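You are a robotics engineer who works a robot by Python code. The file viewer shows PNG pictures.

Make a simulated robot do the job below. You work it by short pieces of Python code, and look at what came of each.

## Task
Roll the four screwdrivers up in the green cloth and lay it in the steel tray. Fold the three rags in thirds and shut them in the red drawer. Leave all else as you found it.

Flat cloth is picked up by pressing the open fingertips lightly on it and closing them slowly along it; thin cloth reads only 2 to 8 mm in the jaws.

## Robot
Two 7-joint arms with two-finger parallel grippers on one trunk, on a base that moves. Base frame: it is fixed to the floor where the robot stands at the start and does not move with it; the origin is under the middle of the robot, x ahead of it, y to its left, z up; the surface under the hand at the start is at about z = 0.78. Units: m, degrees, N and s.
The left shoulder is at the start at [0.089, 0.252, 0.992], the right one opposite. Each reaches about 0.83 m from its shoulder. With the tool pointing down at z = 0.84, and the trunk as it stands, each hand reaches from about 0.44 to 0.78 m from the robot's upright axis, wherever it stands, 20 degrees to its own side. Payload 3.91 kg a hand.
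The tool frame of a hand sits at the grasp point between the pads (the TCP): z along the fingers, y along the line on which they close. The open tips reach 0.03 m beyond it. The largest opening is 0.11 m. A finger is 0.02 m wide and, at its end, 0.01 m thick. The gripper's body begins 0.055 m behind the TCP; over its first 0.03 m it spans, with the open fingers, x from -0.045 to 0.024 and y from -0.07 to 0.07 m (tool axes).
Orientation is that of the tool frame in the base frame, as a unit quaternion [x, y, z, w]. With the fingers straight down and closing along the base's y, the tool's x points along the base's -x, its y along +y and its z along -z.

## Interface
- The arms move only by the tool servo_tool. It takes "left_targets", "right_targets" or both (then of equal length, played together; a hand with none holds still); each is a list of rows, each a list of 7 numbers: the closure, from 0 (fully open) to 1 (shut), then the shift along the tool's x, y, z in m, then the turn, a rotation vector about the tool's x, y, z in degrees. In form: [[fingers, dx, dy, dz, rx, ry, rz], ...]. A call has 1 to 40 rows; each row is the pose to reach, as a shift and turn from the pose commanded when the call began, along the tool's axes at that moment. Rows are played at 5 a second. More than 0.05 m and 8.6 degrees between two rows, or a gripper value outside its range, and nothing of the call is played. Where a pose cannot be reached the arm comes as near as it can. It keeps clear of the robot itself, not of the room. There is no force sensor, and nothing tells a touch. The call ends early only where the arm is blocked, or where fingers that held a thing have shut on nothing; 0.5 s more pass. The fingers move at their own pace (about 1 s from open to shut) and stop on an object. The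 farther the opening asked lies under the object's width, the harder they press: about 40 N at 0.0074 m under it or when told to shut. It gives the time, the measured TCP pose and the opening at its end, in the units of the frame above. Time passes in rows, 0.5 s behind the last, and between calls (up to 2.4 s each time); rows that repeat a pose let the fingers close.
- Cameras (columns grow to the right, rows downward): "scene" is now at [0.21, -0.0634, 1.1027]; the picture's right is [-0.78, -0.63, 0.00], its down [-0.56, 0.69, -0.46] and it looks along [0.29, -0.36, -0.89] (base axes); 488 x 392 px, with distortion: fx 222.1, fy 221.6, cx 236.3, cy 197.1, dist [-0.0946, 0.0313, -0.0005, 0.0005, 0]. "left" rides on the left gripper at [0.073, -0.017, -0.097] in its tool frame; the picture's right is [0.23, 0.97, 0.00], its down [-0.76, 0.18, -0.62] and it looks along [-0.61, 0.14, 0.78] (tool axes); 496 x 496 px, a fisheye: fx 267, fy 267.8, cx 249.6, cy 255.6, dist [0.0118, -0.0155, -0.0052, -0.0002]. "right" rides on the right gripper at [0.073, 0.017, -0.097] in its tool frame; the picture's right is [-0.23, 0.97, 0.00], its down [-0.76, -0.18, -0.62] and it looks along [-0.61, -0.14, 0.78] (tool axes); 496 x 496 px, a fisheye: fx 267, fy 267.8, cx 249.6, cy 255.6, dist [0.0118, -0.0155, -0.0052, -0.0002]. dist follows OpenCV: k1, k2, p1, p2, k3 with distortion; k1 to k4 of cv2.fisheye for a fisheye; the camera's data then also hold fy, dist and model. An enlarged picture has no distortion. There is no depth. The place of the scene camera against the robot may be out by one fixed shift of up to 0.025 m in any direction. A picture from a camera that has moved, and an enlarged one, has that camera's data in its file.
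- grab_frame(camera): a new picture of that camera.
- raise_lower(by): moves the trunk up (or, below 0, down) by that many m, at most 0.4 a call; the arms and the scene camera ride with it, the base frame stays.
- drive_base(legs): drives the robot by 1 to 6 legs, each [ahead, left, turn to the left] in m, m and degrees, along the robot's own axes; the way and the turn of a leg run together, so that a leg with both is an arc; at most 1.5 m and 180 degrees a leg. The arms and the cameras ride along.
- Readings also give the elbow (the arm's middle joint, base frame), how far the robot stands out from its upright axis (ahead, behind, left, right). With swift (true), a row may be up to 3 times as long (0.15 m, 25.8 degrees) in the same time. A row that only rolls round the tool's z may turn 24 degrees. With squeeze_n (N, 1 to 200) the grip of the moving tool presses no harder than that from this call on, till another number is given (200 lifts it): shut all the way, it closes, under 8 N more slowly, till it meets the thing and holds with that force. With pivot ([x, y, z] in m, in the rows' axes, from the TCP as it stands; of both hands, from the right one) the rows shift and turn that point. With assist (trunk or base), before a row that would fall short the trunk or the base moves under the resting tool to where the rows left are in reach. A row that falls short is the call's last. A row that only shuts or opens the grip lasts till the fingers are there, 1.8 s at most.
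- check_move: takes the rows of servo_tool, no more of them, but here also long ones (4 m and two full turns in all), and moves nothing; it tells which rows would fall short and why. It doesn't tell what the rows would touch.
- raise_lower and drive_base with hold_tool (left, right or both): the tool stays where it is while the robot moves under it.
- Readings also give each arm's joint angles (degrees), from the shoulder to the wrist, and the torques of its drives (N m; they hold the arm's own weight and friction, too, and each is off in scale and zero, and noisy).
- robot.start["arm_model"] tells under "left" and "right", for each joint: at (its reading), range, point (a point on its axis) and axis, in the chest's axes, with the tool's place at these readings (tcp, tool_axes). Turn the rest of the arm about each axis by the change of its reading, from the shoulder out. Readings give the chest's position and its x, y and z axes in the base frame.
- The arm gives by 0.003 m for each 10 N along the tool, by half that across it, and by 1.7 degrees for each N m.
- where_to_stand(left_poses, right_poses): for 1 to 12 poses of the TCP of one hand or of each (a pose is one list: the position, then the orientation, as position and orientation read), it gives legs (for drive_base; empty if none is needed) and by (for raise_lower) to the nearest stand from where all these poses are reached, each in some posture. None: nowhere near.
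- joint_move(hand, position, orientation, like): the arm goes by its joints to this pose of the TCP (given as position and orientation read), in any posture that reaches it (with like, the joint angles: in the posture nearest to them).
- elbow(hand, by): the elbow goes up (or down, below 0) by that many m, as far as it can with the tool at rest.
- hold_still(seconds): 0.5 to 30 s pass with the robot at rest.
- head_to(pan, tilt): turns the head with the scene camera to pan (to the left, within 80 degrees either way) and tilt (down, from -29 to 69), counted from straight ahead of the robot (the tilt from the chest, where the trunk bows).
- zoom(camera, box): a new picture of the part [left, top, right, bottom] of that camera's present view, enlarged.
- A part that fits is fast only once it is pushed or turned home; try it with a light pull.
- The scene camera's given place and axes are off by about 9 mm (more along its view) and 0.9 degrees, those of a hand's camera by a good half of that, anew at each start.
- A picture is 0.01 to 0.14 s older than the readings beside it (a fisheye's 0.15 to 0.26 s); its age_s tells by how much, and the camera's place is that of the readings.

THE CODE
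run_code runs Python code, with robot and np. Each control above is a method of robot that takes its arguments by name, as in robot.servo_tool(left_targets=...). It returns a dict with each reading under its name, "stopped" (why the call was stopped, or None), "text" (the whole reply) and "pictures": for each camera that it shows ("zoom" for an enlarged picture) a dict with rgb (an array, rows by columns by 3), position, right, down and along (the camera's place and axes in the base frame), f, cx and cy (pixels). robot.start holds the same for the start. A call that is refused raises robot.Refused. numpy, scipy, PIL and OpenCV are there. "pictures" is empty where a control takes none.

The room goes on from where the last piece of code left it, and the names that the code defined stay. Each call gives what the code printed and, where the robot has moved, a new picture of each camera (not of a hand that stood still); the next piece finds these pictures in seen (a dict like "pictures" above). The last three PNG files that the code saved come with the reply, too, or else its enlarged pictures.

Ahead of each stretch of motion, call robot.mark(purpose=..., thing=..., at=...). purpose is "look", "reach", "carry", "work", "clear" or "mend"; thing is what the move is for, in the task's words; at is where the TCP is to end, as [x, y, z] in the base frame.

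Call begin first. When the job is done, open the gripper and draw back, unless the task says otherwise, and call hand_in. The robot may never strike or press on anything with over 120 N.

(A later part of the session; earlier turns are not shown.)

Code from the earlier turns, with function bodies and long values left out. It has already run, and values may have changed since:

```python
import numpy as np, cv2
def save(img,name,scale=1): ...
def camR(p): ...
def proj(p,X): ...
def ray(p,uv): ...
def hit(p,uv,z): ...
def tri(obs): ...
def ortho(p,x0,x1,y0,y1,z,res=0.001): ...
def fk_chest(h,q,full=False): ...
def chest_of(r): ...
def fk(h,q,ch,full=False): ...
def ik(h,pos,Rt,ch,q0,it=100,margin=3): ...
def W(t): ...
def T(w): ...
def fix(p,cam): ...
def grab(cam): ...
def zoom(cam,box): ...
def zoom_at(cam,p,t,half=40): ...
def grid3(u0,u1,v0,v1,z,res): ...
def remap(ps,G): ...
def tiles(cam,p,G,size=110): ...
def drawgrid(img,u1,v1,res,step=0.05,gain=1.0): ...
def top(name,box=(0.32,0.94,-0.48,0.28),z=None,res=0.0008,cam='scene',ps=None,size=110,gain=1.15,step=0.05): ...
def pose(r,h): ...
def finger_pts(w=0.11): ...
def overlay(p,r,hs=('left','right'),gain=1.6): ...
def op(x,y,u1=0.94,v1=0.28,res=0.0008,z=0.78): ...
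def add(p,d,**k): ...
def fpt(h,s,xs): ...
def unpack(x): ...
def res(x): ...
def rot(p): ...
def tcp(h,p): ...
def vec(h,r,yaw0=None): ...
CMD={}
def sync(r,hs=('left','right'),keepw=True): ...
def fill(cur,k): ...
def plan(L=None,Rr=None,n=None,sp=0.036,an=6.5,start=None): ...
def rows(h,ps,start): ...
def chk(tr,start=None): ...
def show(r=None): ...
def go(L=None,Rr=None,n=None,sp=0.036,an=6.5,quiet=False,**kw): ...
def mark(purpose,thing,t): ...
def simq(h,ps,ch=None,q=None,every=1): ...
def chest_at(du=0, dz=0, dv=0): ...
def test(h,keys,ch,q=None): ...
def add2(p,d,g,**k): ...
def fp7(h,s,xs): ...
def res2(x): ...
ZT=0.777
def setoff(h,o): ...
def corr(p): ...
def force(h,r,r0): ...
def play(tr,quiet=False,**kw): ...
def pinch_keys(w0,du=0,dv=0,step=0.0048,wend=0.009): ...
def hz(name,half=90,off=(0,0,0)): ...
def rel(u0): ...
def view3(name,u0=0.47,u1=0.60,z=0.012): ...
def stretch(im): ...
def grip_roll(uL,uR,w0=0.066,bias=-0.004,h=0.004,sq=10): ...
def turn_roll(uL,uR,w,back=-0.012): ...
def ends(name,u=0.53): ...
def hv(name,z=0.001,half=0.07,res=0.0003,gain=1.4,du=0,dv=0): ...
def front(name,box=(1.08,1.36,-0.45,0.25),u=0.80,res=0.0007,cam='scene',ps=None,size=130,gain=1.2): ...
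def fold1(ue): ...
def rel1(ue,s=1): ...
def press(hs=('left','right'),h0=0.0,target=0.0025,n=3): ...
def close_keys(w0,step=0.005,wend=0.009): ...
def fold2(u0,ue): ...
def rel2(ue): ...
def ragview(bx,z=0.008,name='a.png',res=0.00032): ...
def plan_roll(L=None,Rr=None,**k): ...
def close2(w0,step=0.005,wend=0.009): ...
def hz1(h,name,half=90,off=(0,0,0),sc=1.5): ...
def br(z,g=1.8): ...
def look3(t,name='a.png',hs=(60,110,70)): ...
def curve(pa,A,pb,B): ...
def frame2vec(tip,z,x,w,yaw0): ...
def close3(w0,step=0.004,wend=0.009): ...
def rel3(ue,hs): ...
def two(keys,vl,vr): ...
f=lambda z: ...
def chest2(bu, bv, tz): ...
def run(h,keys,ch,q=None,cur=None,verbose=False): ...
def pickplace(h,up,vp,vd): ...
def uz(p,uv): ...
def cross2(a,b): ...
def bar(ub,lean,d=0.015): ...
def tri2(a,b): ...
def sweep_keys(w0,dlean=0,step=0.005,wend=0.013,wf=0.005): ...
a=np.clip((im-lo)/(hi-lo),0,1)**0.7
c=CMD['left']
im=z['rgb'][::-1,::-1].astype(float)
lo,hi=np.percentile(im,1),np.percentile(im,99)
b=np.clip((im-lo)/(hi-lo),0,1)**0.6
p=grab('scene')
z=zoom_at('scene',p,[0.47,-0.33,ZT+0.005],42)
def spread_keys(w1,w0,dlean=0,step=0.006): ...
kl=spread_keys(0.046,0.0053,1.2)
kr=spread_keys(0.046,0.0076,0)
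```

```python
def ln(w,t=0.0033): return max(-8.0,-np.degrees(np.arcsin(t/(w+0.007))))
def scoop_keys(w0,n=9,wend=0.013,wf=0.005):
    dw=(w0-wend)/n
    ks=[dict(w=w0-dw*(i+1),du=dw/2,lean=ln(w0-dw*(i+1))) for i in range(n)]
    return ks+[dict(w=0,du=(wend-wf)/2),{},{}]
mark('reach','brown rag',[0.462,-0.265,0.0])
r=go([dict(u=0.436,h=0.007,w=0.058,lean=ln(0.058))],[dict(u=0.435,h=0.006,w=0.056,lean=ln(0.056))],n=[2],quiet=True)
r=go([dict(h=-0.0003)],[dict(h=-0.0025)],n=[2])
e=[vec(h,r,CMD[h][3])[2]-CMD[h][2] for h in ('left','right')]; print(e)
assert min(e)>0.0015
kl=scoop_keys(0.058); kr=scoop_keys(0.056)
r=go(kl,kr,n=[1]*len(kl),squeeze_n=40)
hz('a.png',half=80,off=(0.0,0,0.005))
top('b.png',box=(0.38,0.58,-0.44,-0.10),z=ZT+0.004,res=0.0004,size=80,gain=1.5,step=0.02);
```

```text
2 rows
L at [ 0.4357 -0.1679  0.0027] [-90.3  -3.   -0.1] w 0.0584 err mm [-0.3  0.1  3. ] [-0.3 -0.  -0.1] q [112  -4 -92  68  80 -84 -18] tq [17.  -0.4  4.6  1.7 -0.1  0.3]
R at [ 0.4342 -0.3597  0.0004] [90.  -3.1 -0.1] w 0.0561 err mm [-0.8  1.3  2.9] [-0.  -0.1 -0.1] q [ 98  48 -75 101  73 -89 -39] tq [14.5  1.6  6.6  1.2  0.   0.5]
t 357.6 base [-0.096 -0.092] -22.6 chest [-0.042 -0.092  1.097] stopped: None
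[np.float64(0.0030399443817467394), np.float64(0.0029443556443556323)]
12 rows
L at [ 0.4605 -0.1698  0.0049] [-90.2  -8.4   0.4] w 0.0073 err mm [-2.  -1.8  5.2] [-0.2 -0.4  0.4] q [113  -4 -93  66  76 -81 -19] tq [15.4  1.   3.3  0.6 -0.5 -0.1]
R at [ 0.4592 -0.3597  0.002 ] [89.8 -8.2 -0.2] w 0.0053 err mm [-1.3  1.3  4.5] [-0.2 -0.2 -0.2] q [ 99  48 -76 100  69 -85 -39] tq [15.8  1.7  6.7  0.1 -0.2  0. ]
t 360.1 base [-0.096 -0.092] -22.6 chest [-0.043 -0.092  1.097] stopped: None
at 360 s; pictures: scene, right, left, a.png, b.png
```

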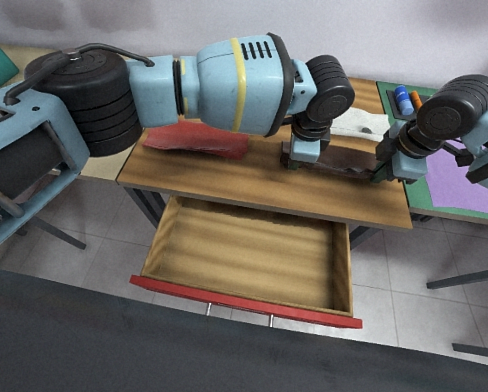

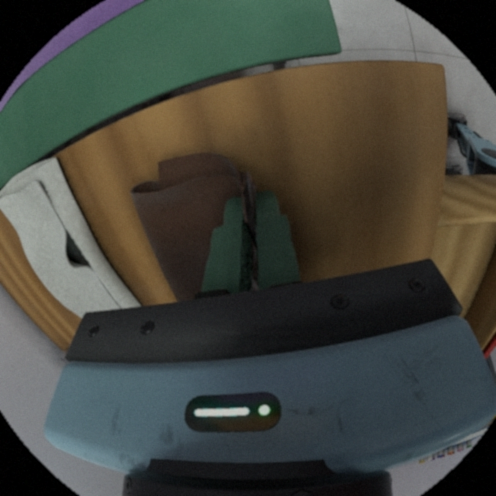

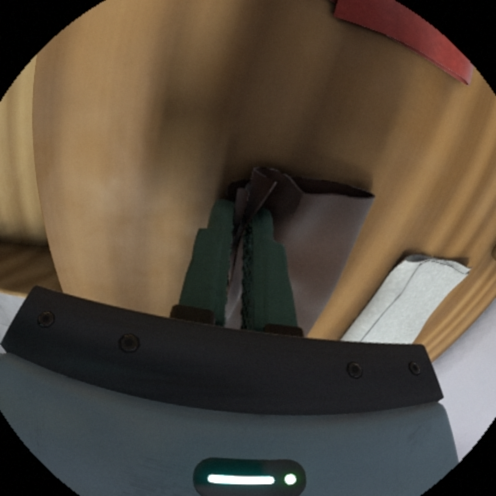

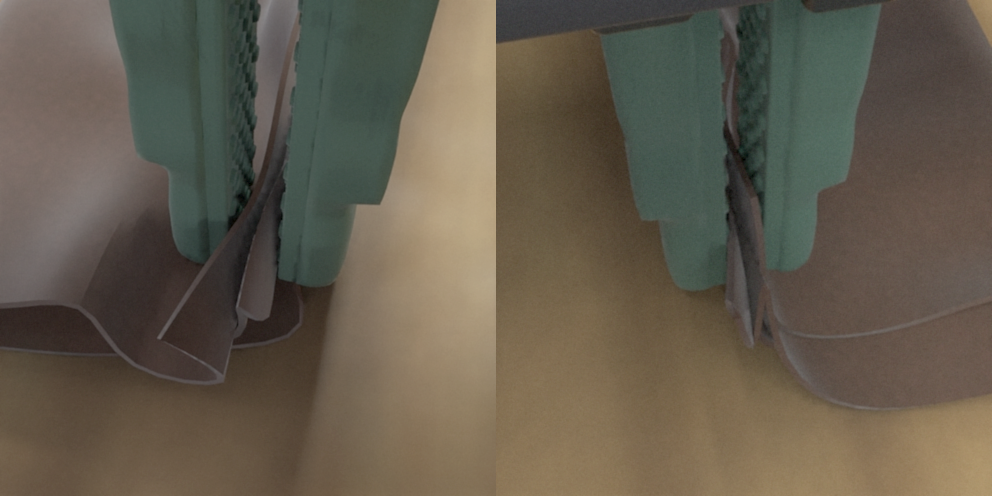

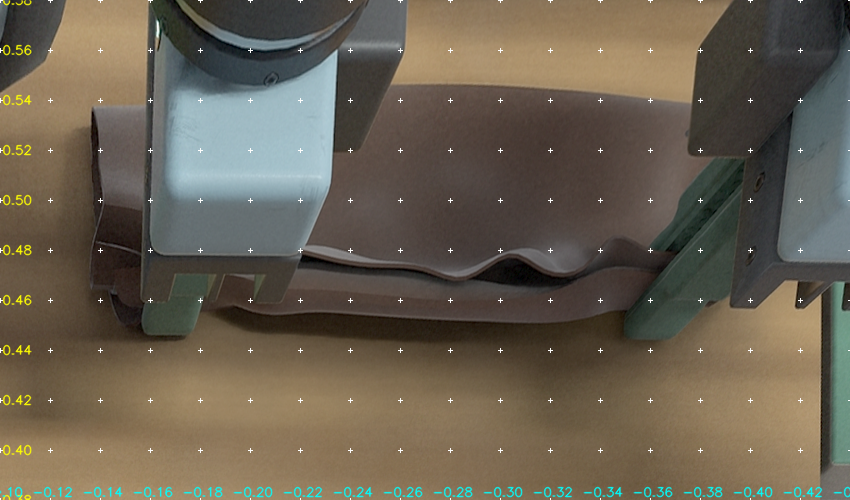

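```python
def body_clear(tr):
    # smallest gaps of fingers/body to the bench top and to the drawer front, in the u-z plane
    pts=[]
    out={}
    for h,ps in tr.items():
        g1=g2=9
        for p in ps:
            w=max(p[6],0.006)/2
            prof=[(s*(w+0.01),0) for s in (1,-1)]+[(s*(w+0.016),a) for s in (1,-1) for a in (0.025,0.05)]+[(s*(w+0.028),0.075) for s in (1,-1)]+[(y,a) for y in np.linspace(-0.072,0.072,13) for a in (0.083,)]+[(s*0.072,a) for s in (1,-1) for a in np.linspace(0.083,0.16,9)]+[(s*0.055,a) for s in (1,-1) for a in np.linspace(0.16,0.27,6)]
            P=np.array(prof); a=np.radians(p[4]); u=p[0]+P[:,0]*np.cos(a)+P[:,1]*np.sin(a); z=p[2]+ZT-P[:,0]*np.sin(a)+P[:,1]*np.cos(a)
            d1=np.hypot(np.maximum(0.343-u,0),np.maximum(np.maximum(z-ZT,0.75-z),0)); d2=np.hypot(np.maximum(np.maximum(u-0.166,0.14-u),0),np.maximum(z-0.737,0))
            if p[2]<0 or p[0]<0.34: g1=min(g1,d1.min())
            g2=min(g2,d2.min())
        out[h]=(round(float(g1),4),round(float(g2),4))
    return out
keys=[dict(u=0.475,h=0.04,lean=-12),dict(u=0.475,h=0.088,lean=-16),dict(u=0.40,h=0.10,lean=-20),dict(u=0.315,h=0.085,lean=-24),dict(u=0.305,h=0.02,lean=-28),dict(u=0.318,h=-0.035,lean=-30)]
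sh=[0,0.015,0.095,0.158,0.1655,0.1655]
L,Rr=two(keys,[-0.168+s for s in sh],[-0.361+s for s in sh])
tr=plan(L,Rr,n=[3,3,4,4,3,3]); c=chk(tr); print(c,body_clear(tr)); assert 'every row' in c
mark('carry','brown rag',[0.318,-0.099,-0.035])
r=play({h:p[:6] for h,p in tr.items()})
hz('a.png',half=120,off=(0.0,0,-0.03))
p=grab('scene'); z=zoom_at('scene',p,[0.48,-0.25,ZT+0.05],80); save((255*(z['rgb']/255.)**(1/1.5)).astype(np.uint8),'b.png',2)
TR=tr
```

```text
every row is in reach {'left': (0.0138, 0.0632), 'right': (0.0138, 0.0632)}
6 rows
L at [ 0.4741 -0.1536  0.0883] [-90.1 -16.    0.1] w 0.0033 err mm [-0.9 -0.6  0.3] [-0.1 -0.   0.1] q [121   1 -91  76  75 -85 -14] tq [19.7  0.4  6.7  0.2 -0.4  0. ]
R at [ 0.475  -0.3456  0.0887] [ 89.9 -16.    0.2] w 0.0050 err mm [-0.   0.4  0.7] [-0.1  0.   0.2] q [106  48 -71 106  69 -91 -35] tq [17.8  0.8  8.7  0.4 -0.1  0.2]
t 361.9 base [-0.096 -0.092] -22.6 chest [-0.041 -0.092  1.096] stopped: None
at 362 s; pictures: scene, right, left, a.png, b.png
```

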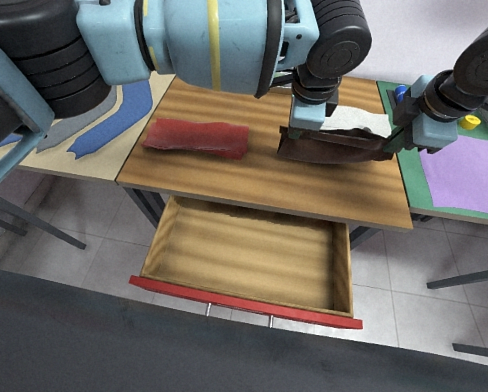

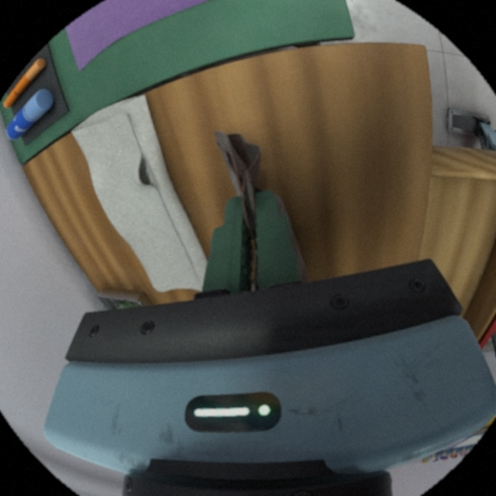

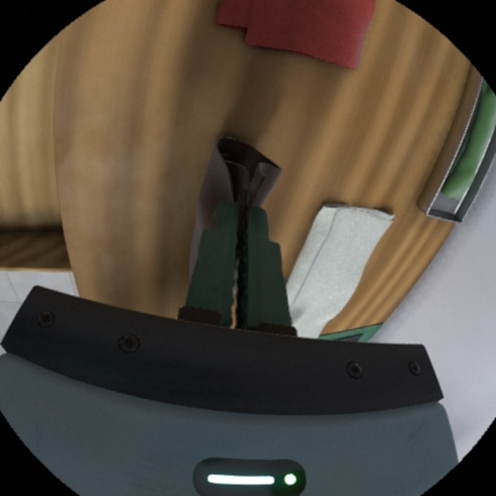

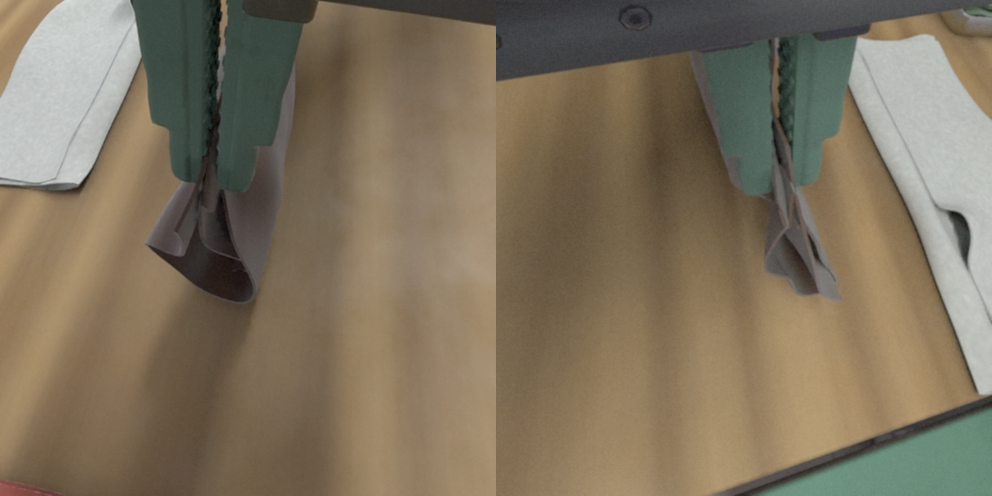

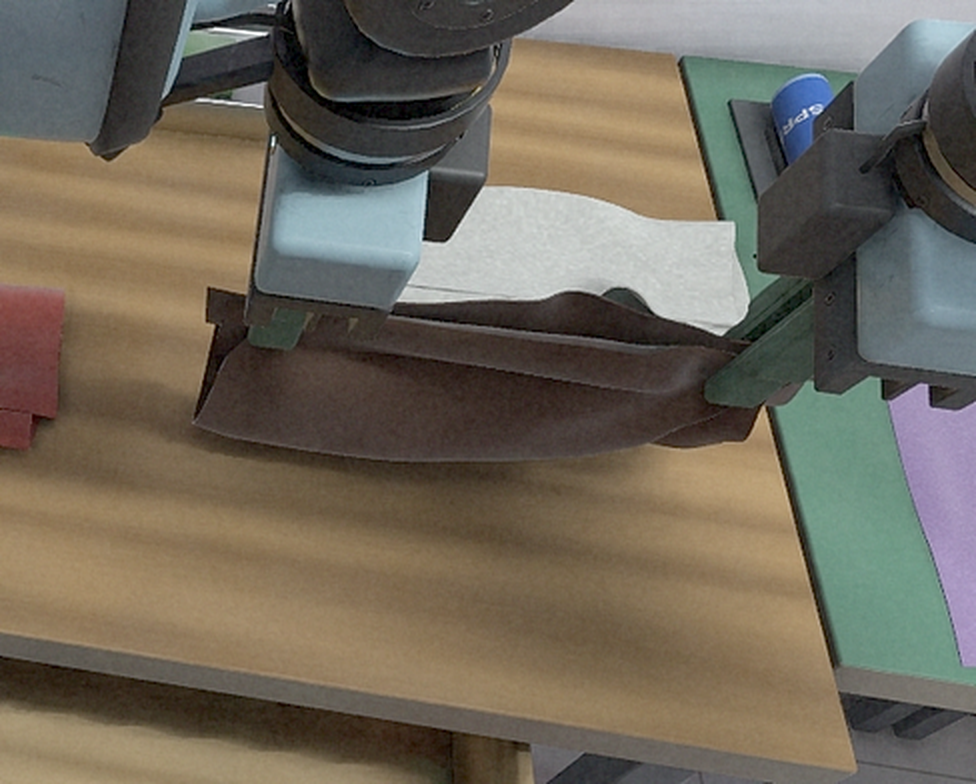

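```python
def ends2(name,half=50,dz=-0.015,g=0.6,sc=1.4,du=0.0):
    ims=[]
    for h,s in (('left',1),('right',-1)):
        p=grab(h); c=CMD[h]; z=zoom_at(h,p,[c[0]+du,c[1]+s*0.015,c[2]+ZT+dz],half)
        im=z['rgb'][::-1,::-1].astype(float); im=cv2.GaussianBlur(im,(0,0),0.8); lo,hi=np.percentile(im,0.5),np.percentile(im,99.5); ims.append(np.clip((im-lo)/(hi-lo),0,1)**g)
    save((255*np.hstack(ims)).astype(np.uint8),name,sc)
ends2('a.png')
p=grab('scene'); z=zoom_at('scene',p,[0.48,-0.16,ZT+0.07],40); save((255*(z['rgb']/255.)**(1/2.0)).astype(np.uint8),'b.png',2)
```

```text
at 362 s; pictures: a.png, b.png
```

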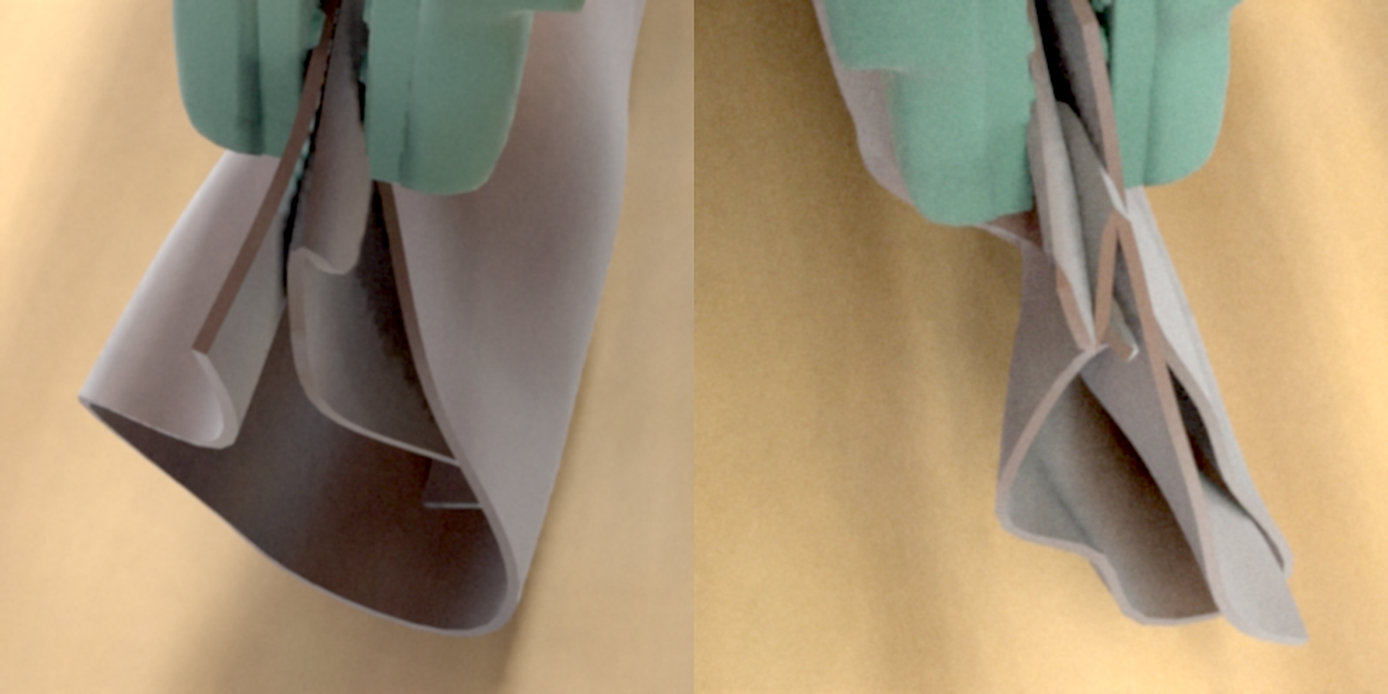

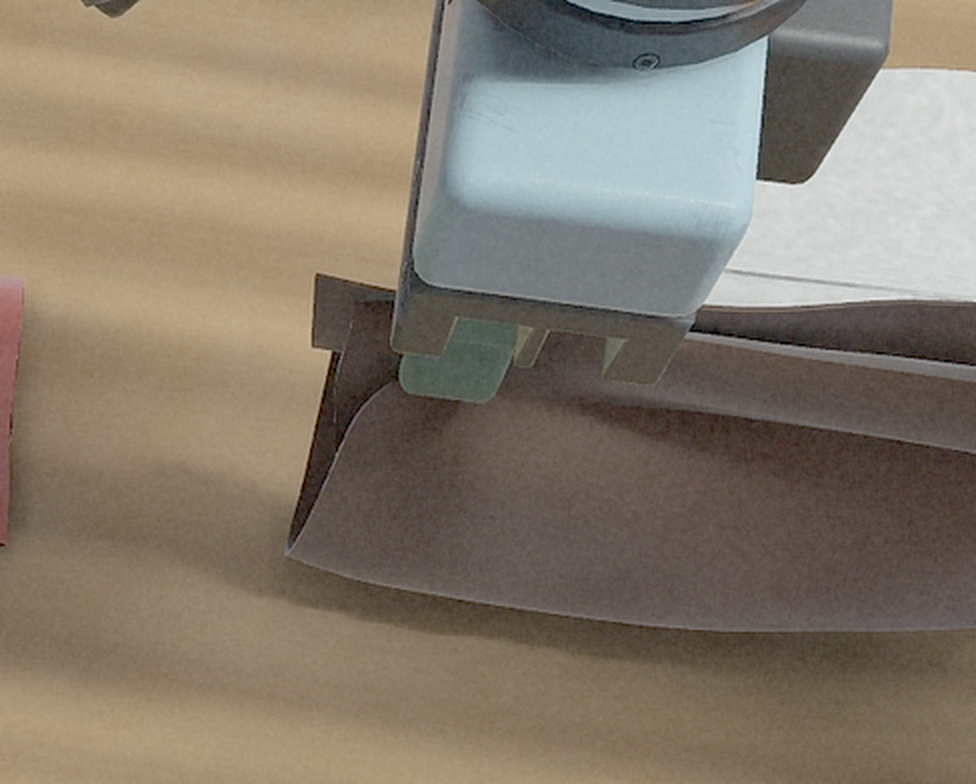

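```python
keys=[dict(u=0.40,h=0.108,lean=-21),dict(u=0.315,h=0.095,lean=-28),dict(u=0.305,h=0.025,lean=-38),dict(u=0.329,h=-0.038,lean=-45),dict(u=0.325,h=-0.058,lean=-42),dict(u=0.299,h=-0.086,lean=-30),dict(u=0.275,h=-0.108,lean=-16),dict(u=0.267,h=-0.118,lean=-8)]
sh=[0.095,0.158]+[0.1655]*6
L,Rr=two(keys,[-0.167+s for s in sh],[-0.362+s for s in sh])
tr=plan(L,Rr,n=[3,3,3,4,3,3,3,3]); c=chk(tr); print(c,body_clear(tr)); assert 'every row' in c and min(min(v) for v in body_clear(tr).values())>0.004
mark('carry','brown rag',[0.267,-0.099,-0.118])
r=play(tr)
ends2('a.png',half=85,dz=-0.005,du=0.02)
top('b.png',box=(0.18,0.40,-0.28,0.08),z=0.652,res=0.0004,size=80,gain=1.7,step=0.02);
```

```text
every row is in reach {'left': (0.0051, 0.0143), 'right': (0.0051, 0.0143)}
27 rows
L at [ 0.2696 -0.0027 -0.1102] [-89.8  -8.7   0.6] w 0.0033 err mm [ 2.6 -1.2  7.8] [ 0.2 -0.7  0.6] q [ 107   26 -115  121   53  -73   15] tq [ 7.7  0.3 -0.3  2.9  1.1  0.4]
R at [ 0.2687 -0.1946 -0.1103] [90.3 -8.9  0.1] w 0.0050 err mm [1.7 1.9 7.7] [ 0.3 -0.9  0.1] q [  98   30 -106  122   49  -80   10] tq [7.9 0.2 0.8 1.5 1.  0.6]
t 367.9 base [-0.096 -0.092] -22.6 chest [-0.043 -0.092  1.098] stopped: None
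at 368 s; pictures: scene, right, left, a.png, b.png
```

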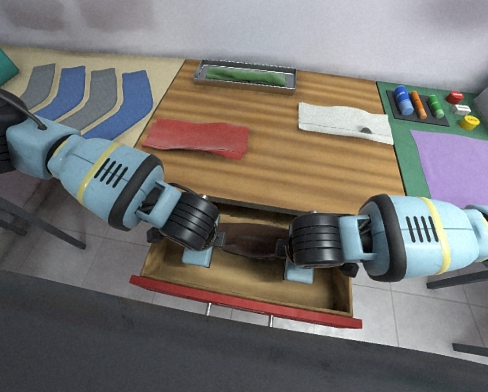

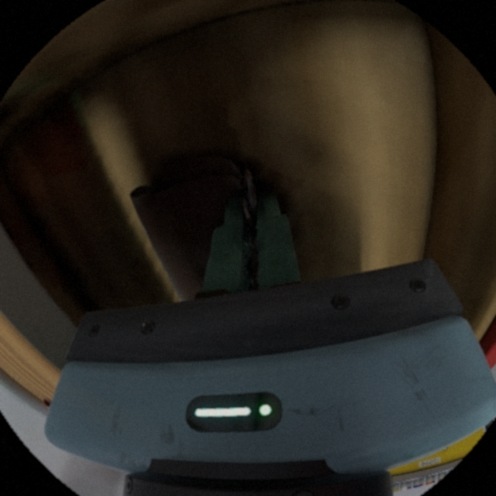

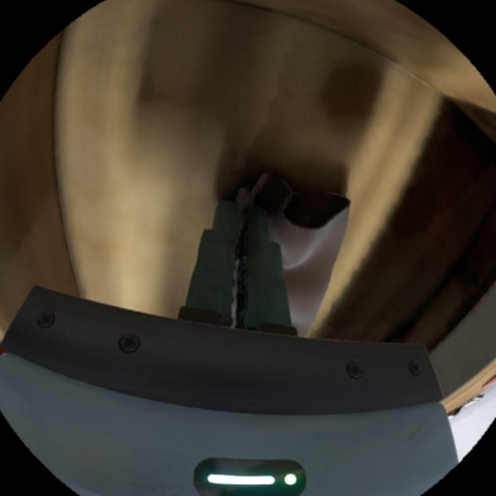

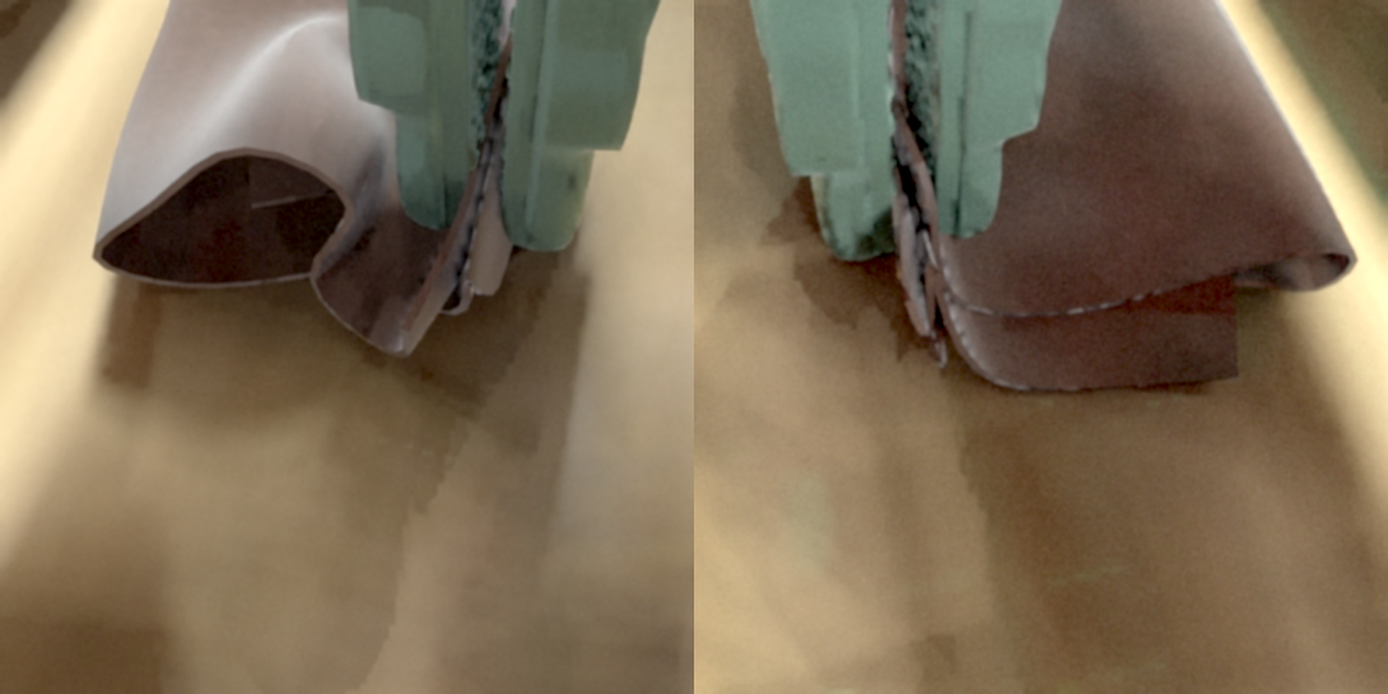

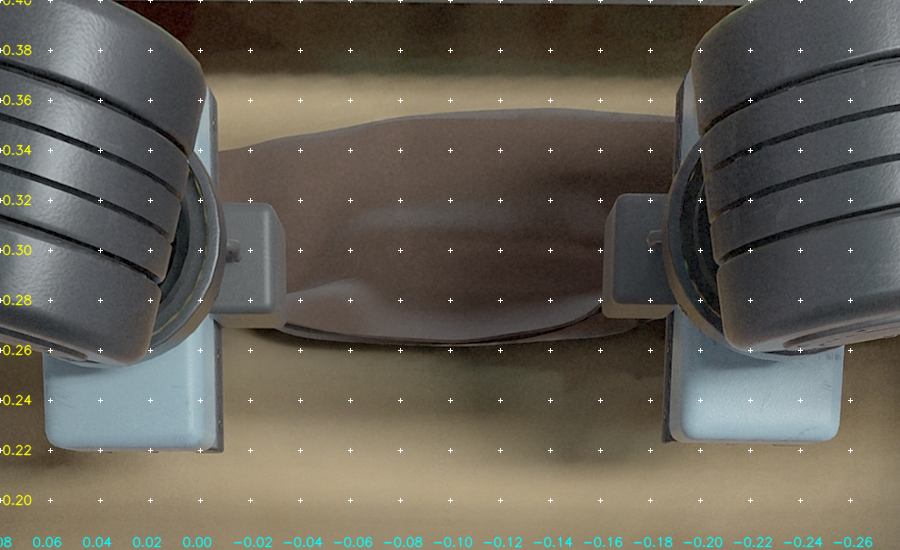

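```python
HF=-0.114
mark('carry','brown rag',[0.247,-0.099,-0.108])
r=go([dict(h=-0.103,u=0.266),dict(u=0.245,h=-0.102,lean=-6),dict(u=0.246,h=-0.108,lean=-4)],[dict(h=-0.103,u=0.266),dict(u=0.249,h=-0.102,lean=-6),dict(u=0.25,h=-0.108,lean=-4)],n=[2,3,2])
ends2('a.png',half=85,dz=-0.005,du=0.02)
top('b.png',box=(0.18,0.40,-0.28,0.08),z=ZT+HF+0.004,res=0.0004,size=80,gain=1.7,step=0.02);
```

```text
7 rows
L at [ 0.2453 -0.0015 -0.1071] [-90.1  -4.    0.2] w 0.0033 err mm [-0.7  0.   0.9] [-0.1 -0.   0.2] q [ 106   27 -114  123   58  -74   14] tq [13.3  1.   5.2  2.9 -0.1  0. ]
R at [ 0.2492 -0.1959 -0.1077] [90.2 -4.  -0.1] w 0.0046 err mm [-0.8  0.6  0.3] [ 0.2 -0.  -0.1] q [  98   31 -106  123   54  -80    9] tq [15.   0.5  6.4  2.4  0.  -0.2]
t 369.8 base [-0.096 -0.092] -22.6 chest [-0.042 -0.092  1.098] stopped: None
at 370 s; pictures: scene, right, left, a.png, b.png
```

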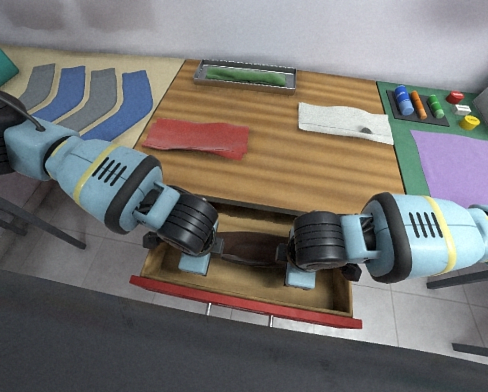

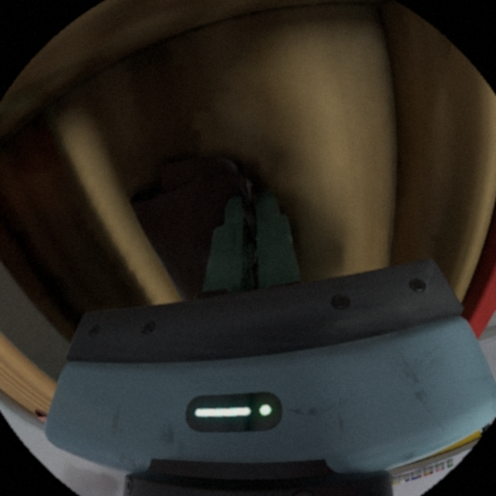

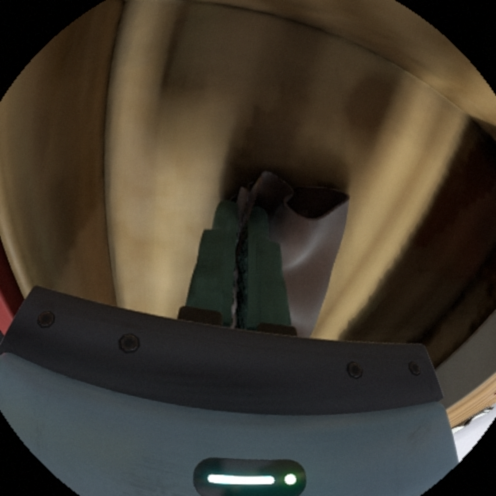

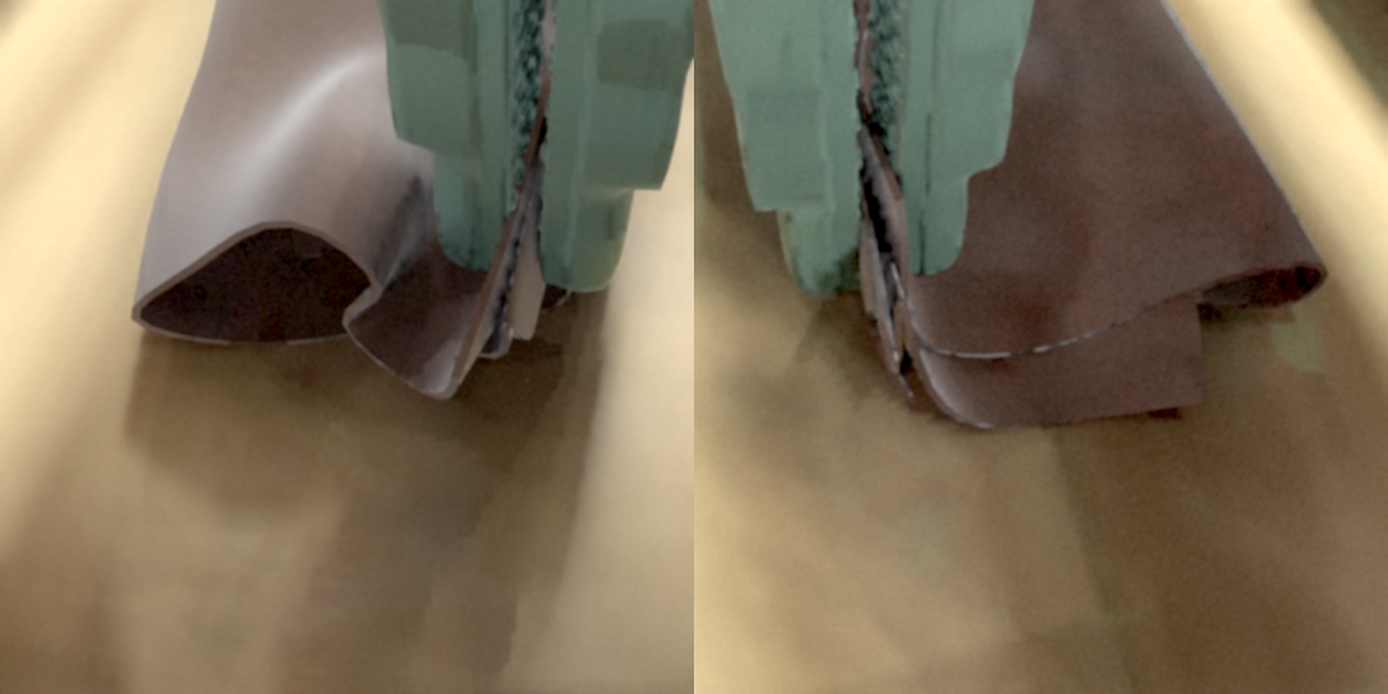

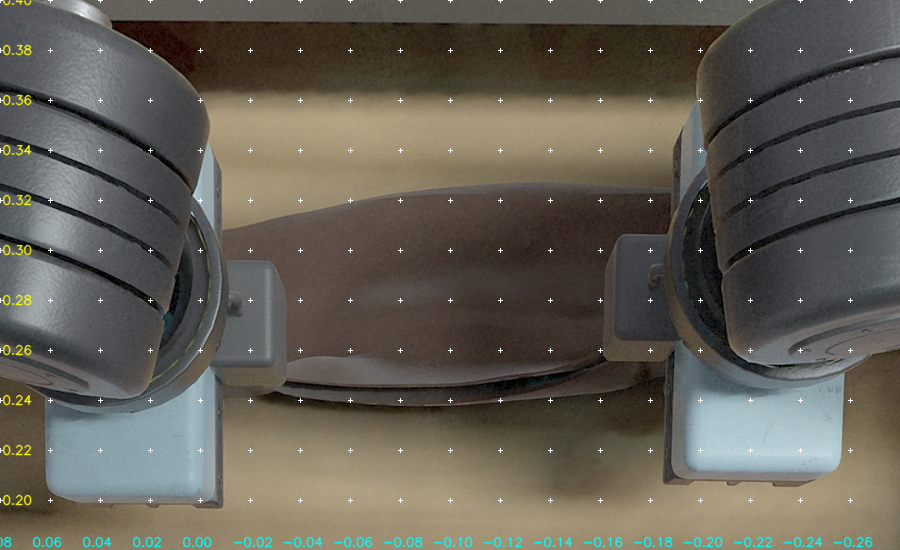

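```python
mark('clear','brown rag',[0.228,-0.099,-0.075])
kl=[dict(h=-0.1115)]+spread_keys(0.05,0.0033,1.5)+[dict(h=-0.095,w=0.052),dict(h=-0.075,du=0.005,lean=0)]
kr=[dict(h=-0.1125)]+spread_keys(0.05,0.0046,1.5)+[dict(h=-0.095,w=0.052),dict(h=-0.075,du=0.005,lean=0)]
tr=plan(kl,kr,n=[1]*len(kl)); print(body_clear(tr))
r=play(tr)
ends2('a.png',half=95,dz=-0.035,du=0.03)
top('b.png',box=(0.16,0.38,-0.28,0.08),z=ZT+HF+0.004,res=0.0004,size=80,gain=1.7,step=0.02);
```

```text
{'left': (0.031, 0.0012), 'right': (0.027, 0.0051)}
11 rows
L at [ 0.227  -0.002  -0.0749] [-90.1  -0.1   0.2] w 0.0528 err mm [-0.7 -0.5  0.1] [-0.1 -0.1  0.2] q [ 110   28 -111  127   65  -75   14] tq [14.  -0.1  5.7  3.4 -0.2 -0.1]
R at [ 0.232  -0.1957 -0.0748] [90.  -0.3 -0.2] w 0.0528 err mm [-0.3  0.8  0.2] [-0.  -0.3 -0.2] q [ 100   32 -102  128   61  -83   10] tq [14.2 -0.2  6.6  2.3 -0.  -0.1]
t 372.8 base [-0.096 -0.092] -22.6 chest [-0.041 -0.092  1.097] stopped: None
at 373 s; pictures: scene, right, left, a.png, b.png
```

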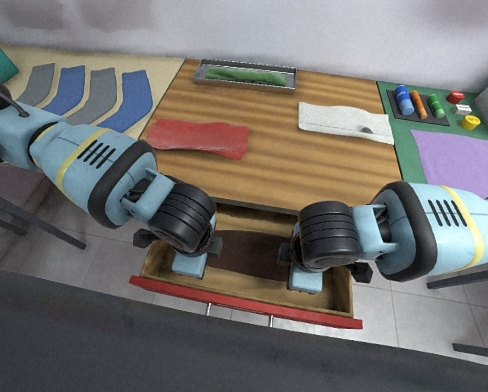

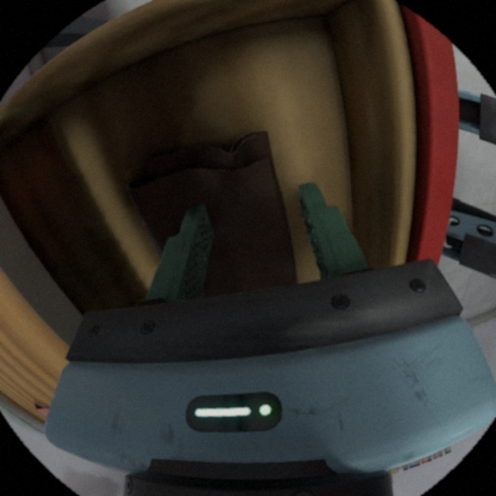

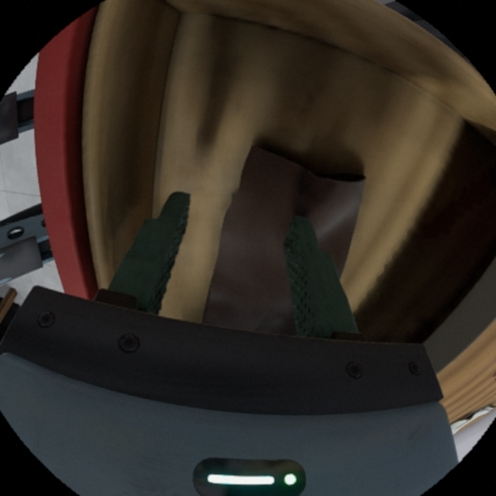

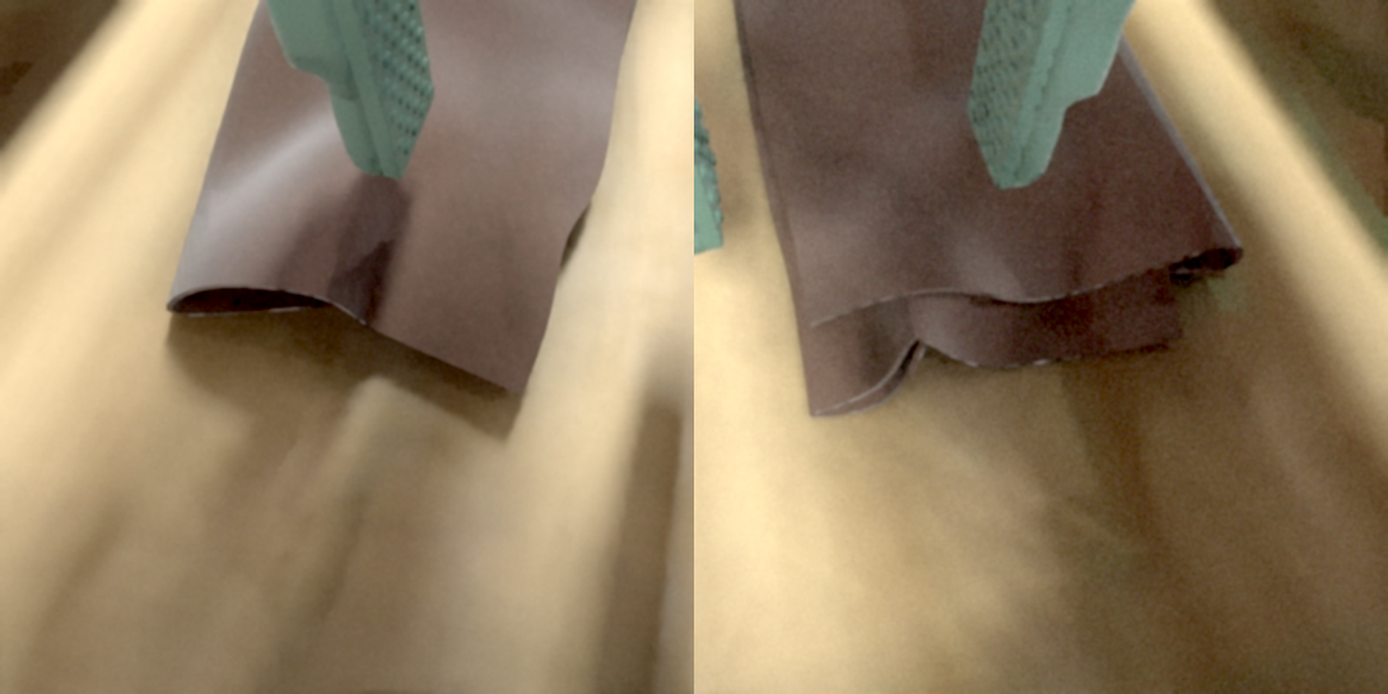

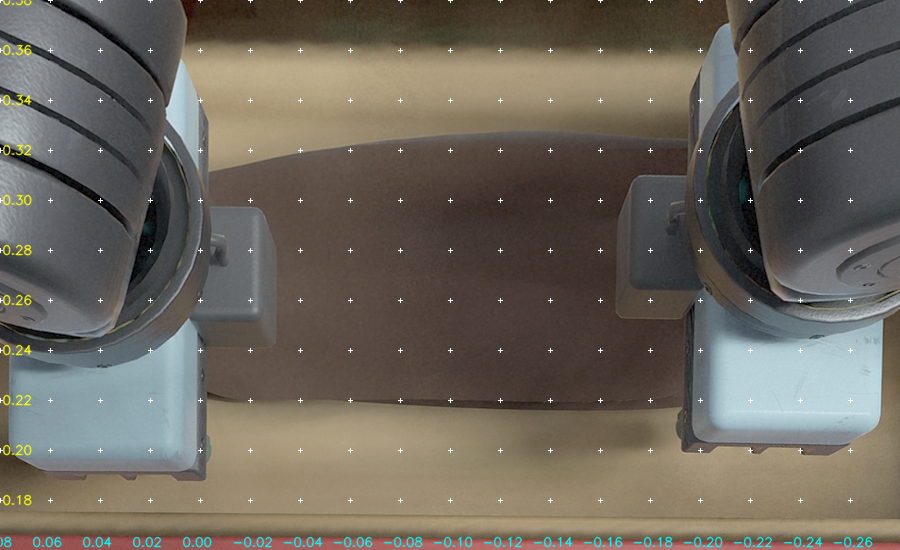

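```python
def dview(name,z=0.006,bl=(0.19,0.35,-0.07,0.07),br_=(0.19,0.35,-0.27,-0.13),res=0.00025,g=0.6):
    ims=[]
    for h,bx in (('left',bl),('right',br_)):
        i,_=top(None,box=bx,z=ZT+HF+z,res=res,cam=h,size=150,gain=1.0,step=10)
        im=cv2.GaussianBlur(i.astype(float),(0,0),1.0); lo,hi=np.percentile(im,0.5),np.percentile(im,97); im=(255*np.clip((im-lo)/(hi-lo),0,1)**g).astype(np.uint8)
        ims.append(drawgrid(im,bx[1],bx[3],res,0.02,1.0))
    save(np.hstack(ims),name)
dview('a.png')
p=grab('left'); z=zoom_at('left',p,[0.262,0.025,ZT+HF+0.006],62)
im=z['rgb'][::-1,::-1].astype(float); lo,hi=np.percentile(im,0.2),np.percentile(im,70); save((255*np.clip((im-lo)/(hi-lo),0,1)**0.6).astype(np.uint8),'b.png',2)
```

```text
at 373 s; pictures: a.png, b.png
```

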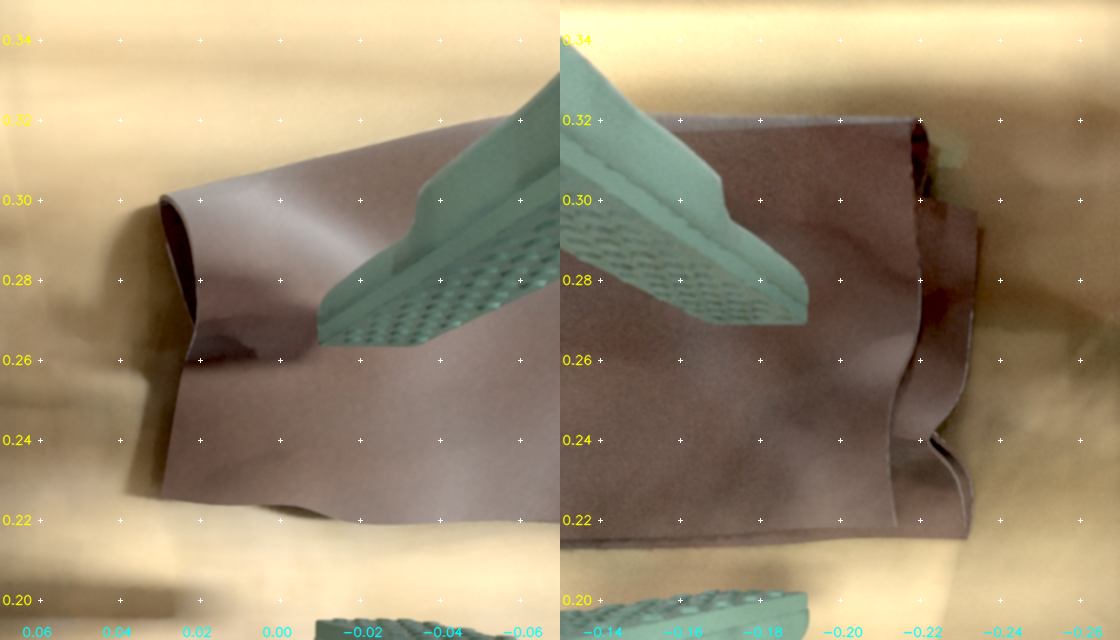

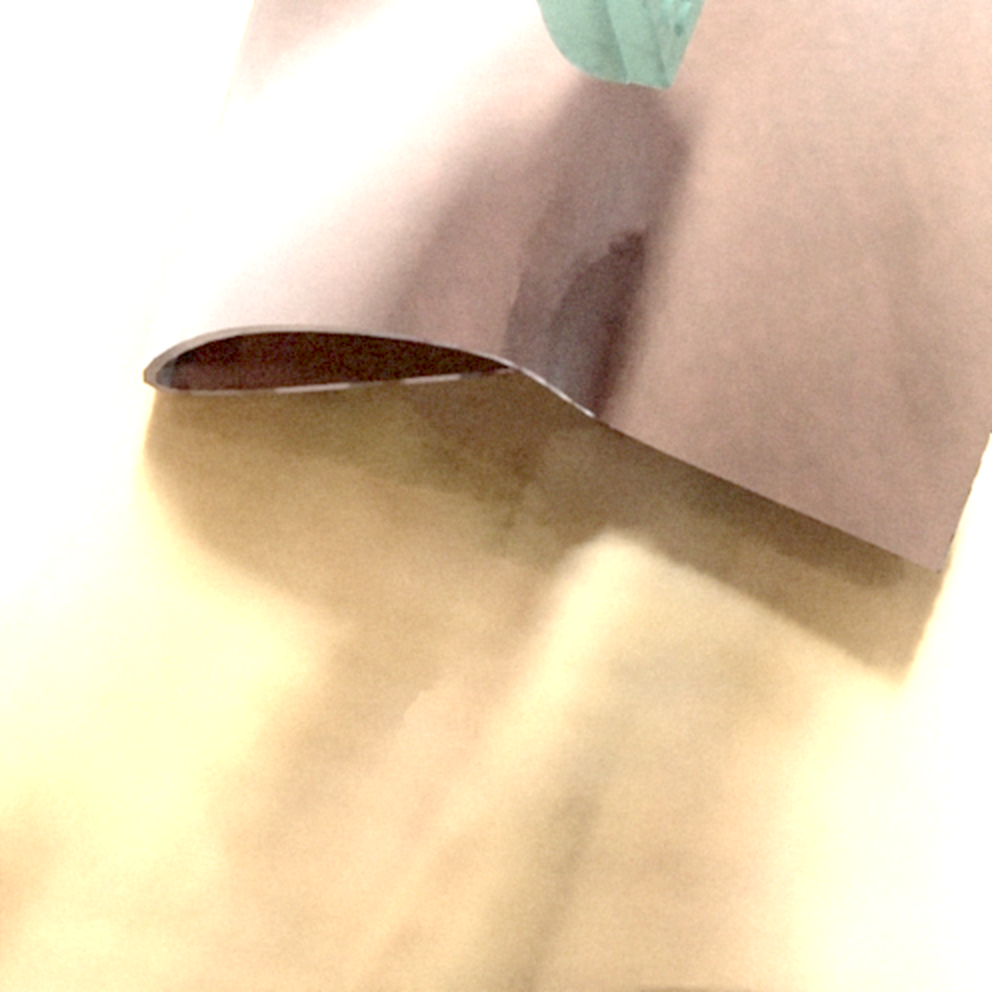

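```python
mark('work','brown rag',[0.245,-0.099,-0.11])
r=go([dict(u=0.265,v=0.003,h=-0.08,w=0.025,lean=0.5),dict(u=0.281,v=0.005,h=-0.095,w=0.013,lean=1.0),dict(h=-0.105)],[dict(u=0.265,v=-0.2,h=-0.08,w=0.025,lean=0.5),dict(u=0.281,v=-0.202,h=-0.095,w=0.013,lean=1.0),dict(h=-0.105)],n=[2,2,1],quiet=True)
r=press(h0=-0.1125,target=0.002,n=2); show(r)
def iron_keys(w0,w1,n=8,lean1=1.5,dh=0.0008):
    dw=(w1-w0)/n
    return [dict(w=w0+dw*(i+1),du=-dw/2,dlean=(lean1-1.0)/n,dh=dh/n) for i in range(n)]
k=iron_keys(0.013,0.09)
tr=plan(k+[dict(h=-0.095),dict(h=-0.072,w=0.075,lean=0)],k+[dict(h=-0.095),dict(h=-0.072,w=0.075,lean=0)],n=[1]*8+[1,2]); print(body_clear(tr))
r=play(tr)
dview('a.png',bl=(0.18,0.34,-0.07,0.07),br_=(0.18,0.34,-0.27,-0.13))
top('b.png',box=(0.16,0.38,-0.28,0.08),z=ZT+HF+0.004,res=0.0004,size=80,gain=1.7,step=0.02);
```

```text
press {'left': (np.float64(2.7), np.float64(-0.1125)), 'right': (np.float64(2.8), np.float64(-0.1125))}
L at [ 0.281   0.0046 -0.1098] [-90.2   0.9  -0.1] w 0.0129 err mm [-0.  -0.4  2.7] [-0.2 -0.1 -0.1] q [ 107   28 -111  114   68  -71    2] tq [14.   0.9  4.6  2.6 -0.   0.2]
R at [ 0.2802 -0.2009 -0.1097] [90.   0.5  0.2] w 0.0129 err mm [-0.8  1.1  2.8] [-0.  -0.5  0.2] q [  99   31 -103  116   63  -78    0] tq [14.4 -0.2  5.8  1.7 -0.   0.1]
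t 375.0 base [-0.096 -0.092] -22.6 chest [-0.042 -0.092  1.097] stopped: None
{'left': (0.0, 0.0076), 'right': (0.0, 0.0076)}
11 rows
L at [ 0.2422  0.0057 -0.0723] [-90.    0.1  -0.3] w 0.0746 err mm [-0.3  0.7 -0.3] [-0.   0.1 -0.3] q [ 110   29 -110  125   67  -76   11] tq [15.   0.8  6.3  3.5 -0.  -0.1]
R at [ 0.242  -0.2017 -0.0716] [90.2 -0.1  0.3] w 0.0752 err mm [-0.5  0.3  0.4] [ 0.2 -0.1  0.3] q [ 101   32 -102  126   63  -83    8] tq [15.4 -0.1  7.1  2.1  0.1 -0.2]
t 377.6 base [-0.096 -0.092] -22.6 chest [-0.042 -0.092  1.098] stopped: None
at 378 s; pictures: scene, right, left, a.png, b.png
```

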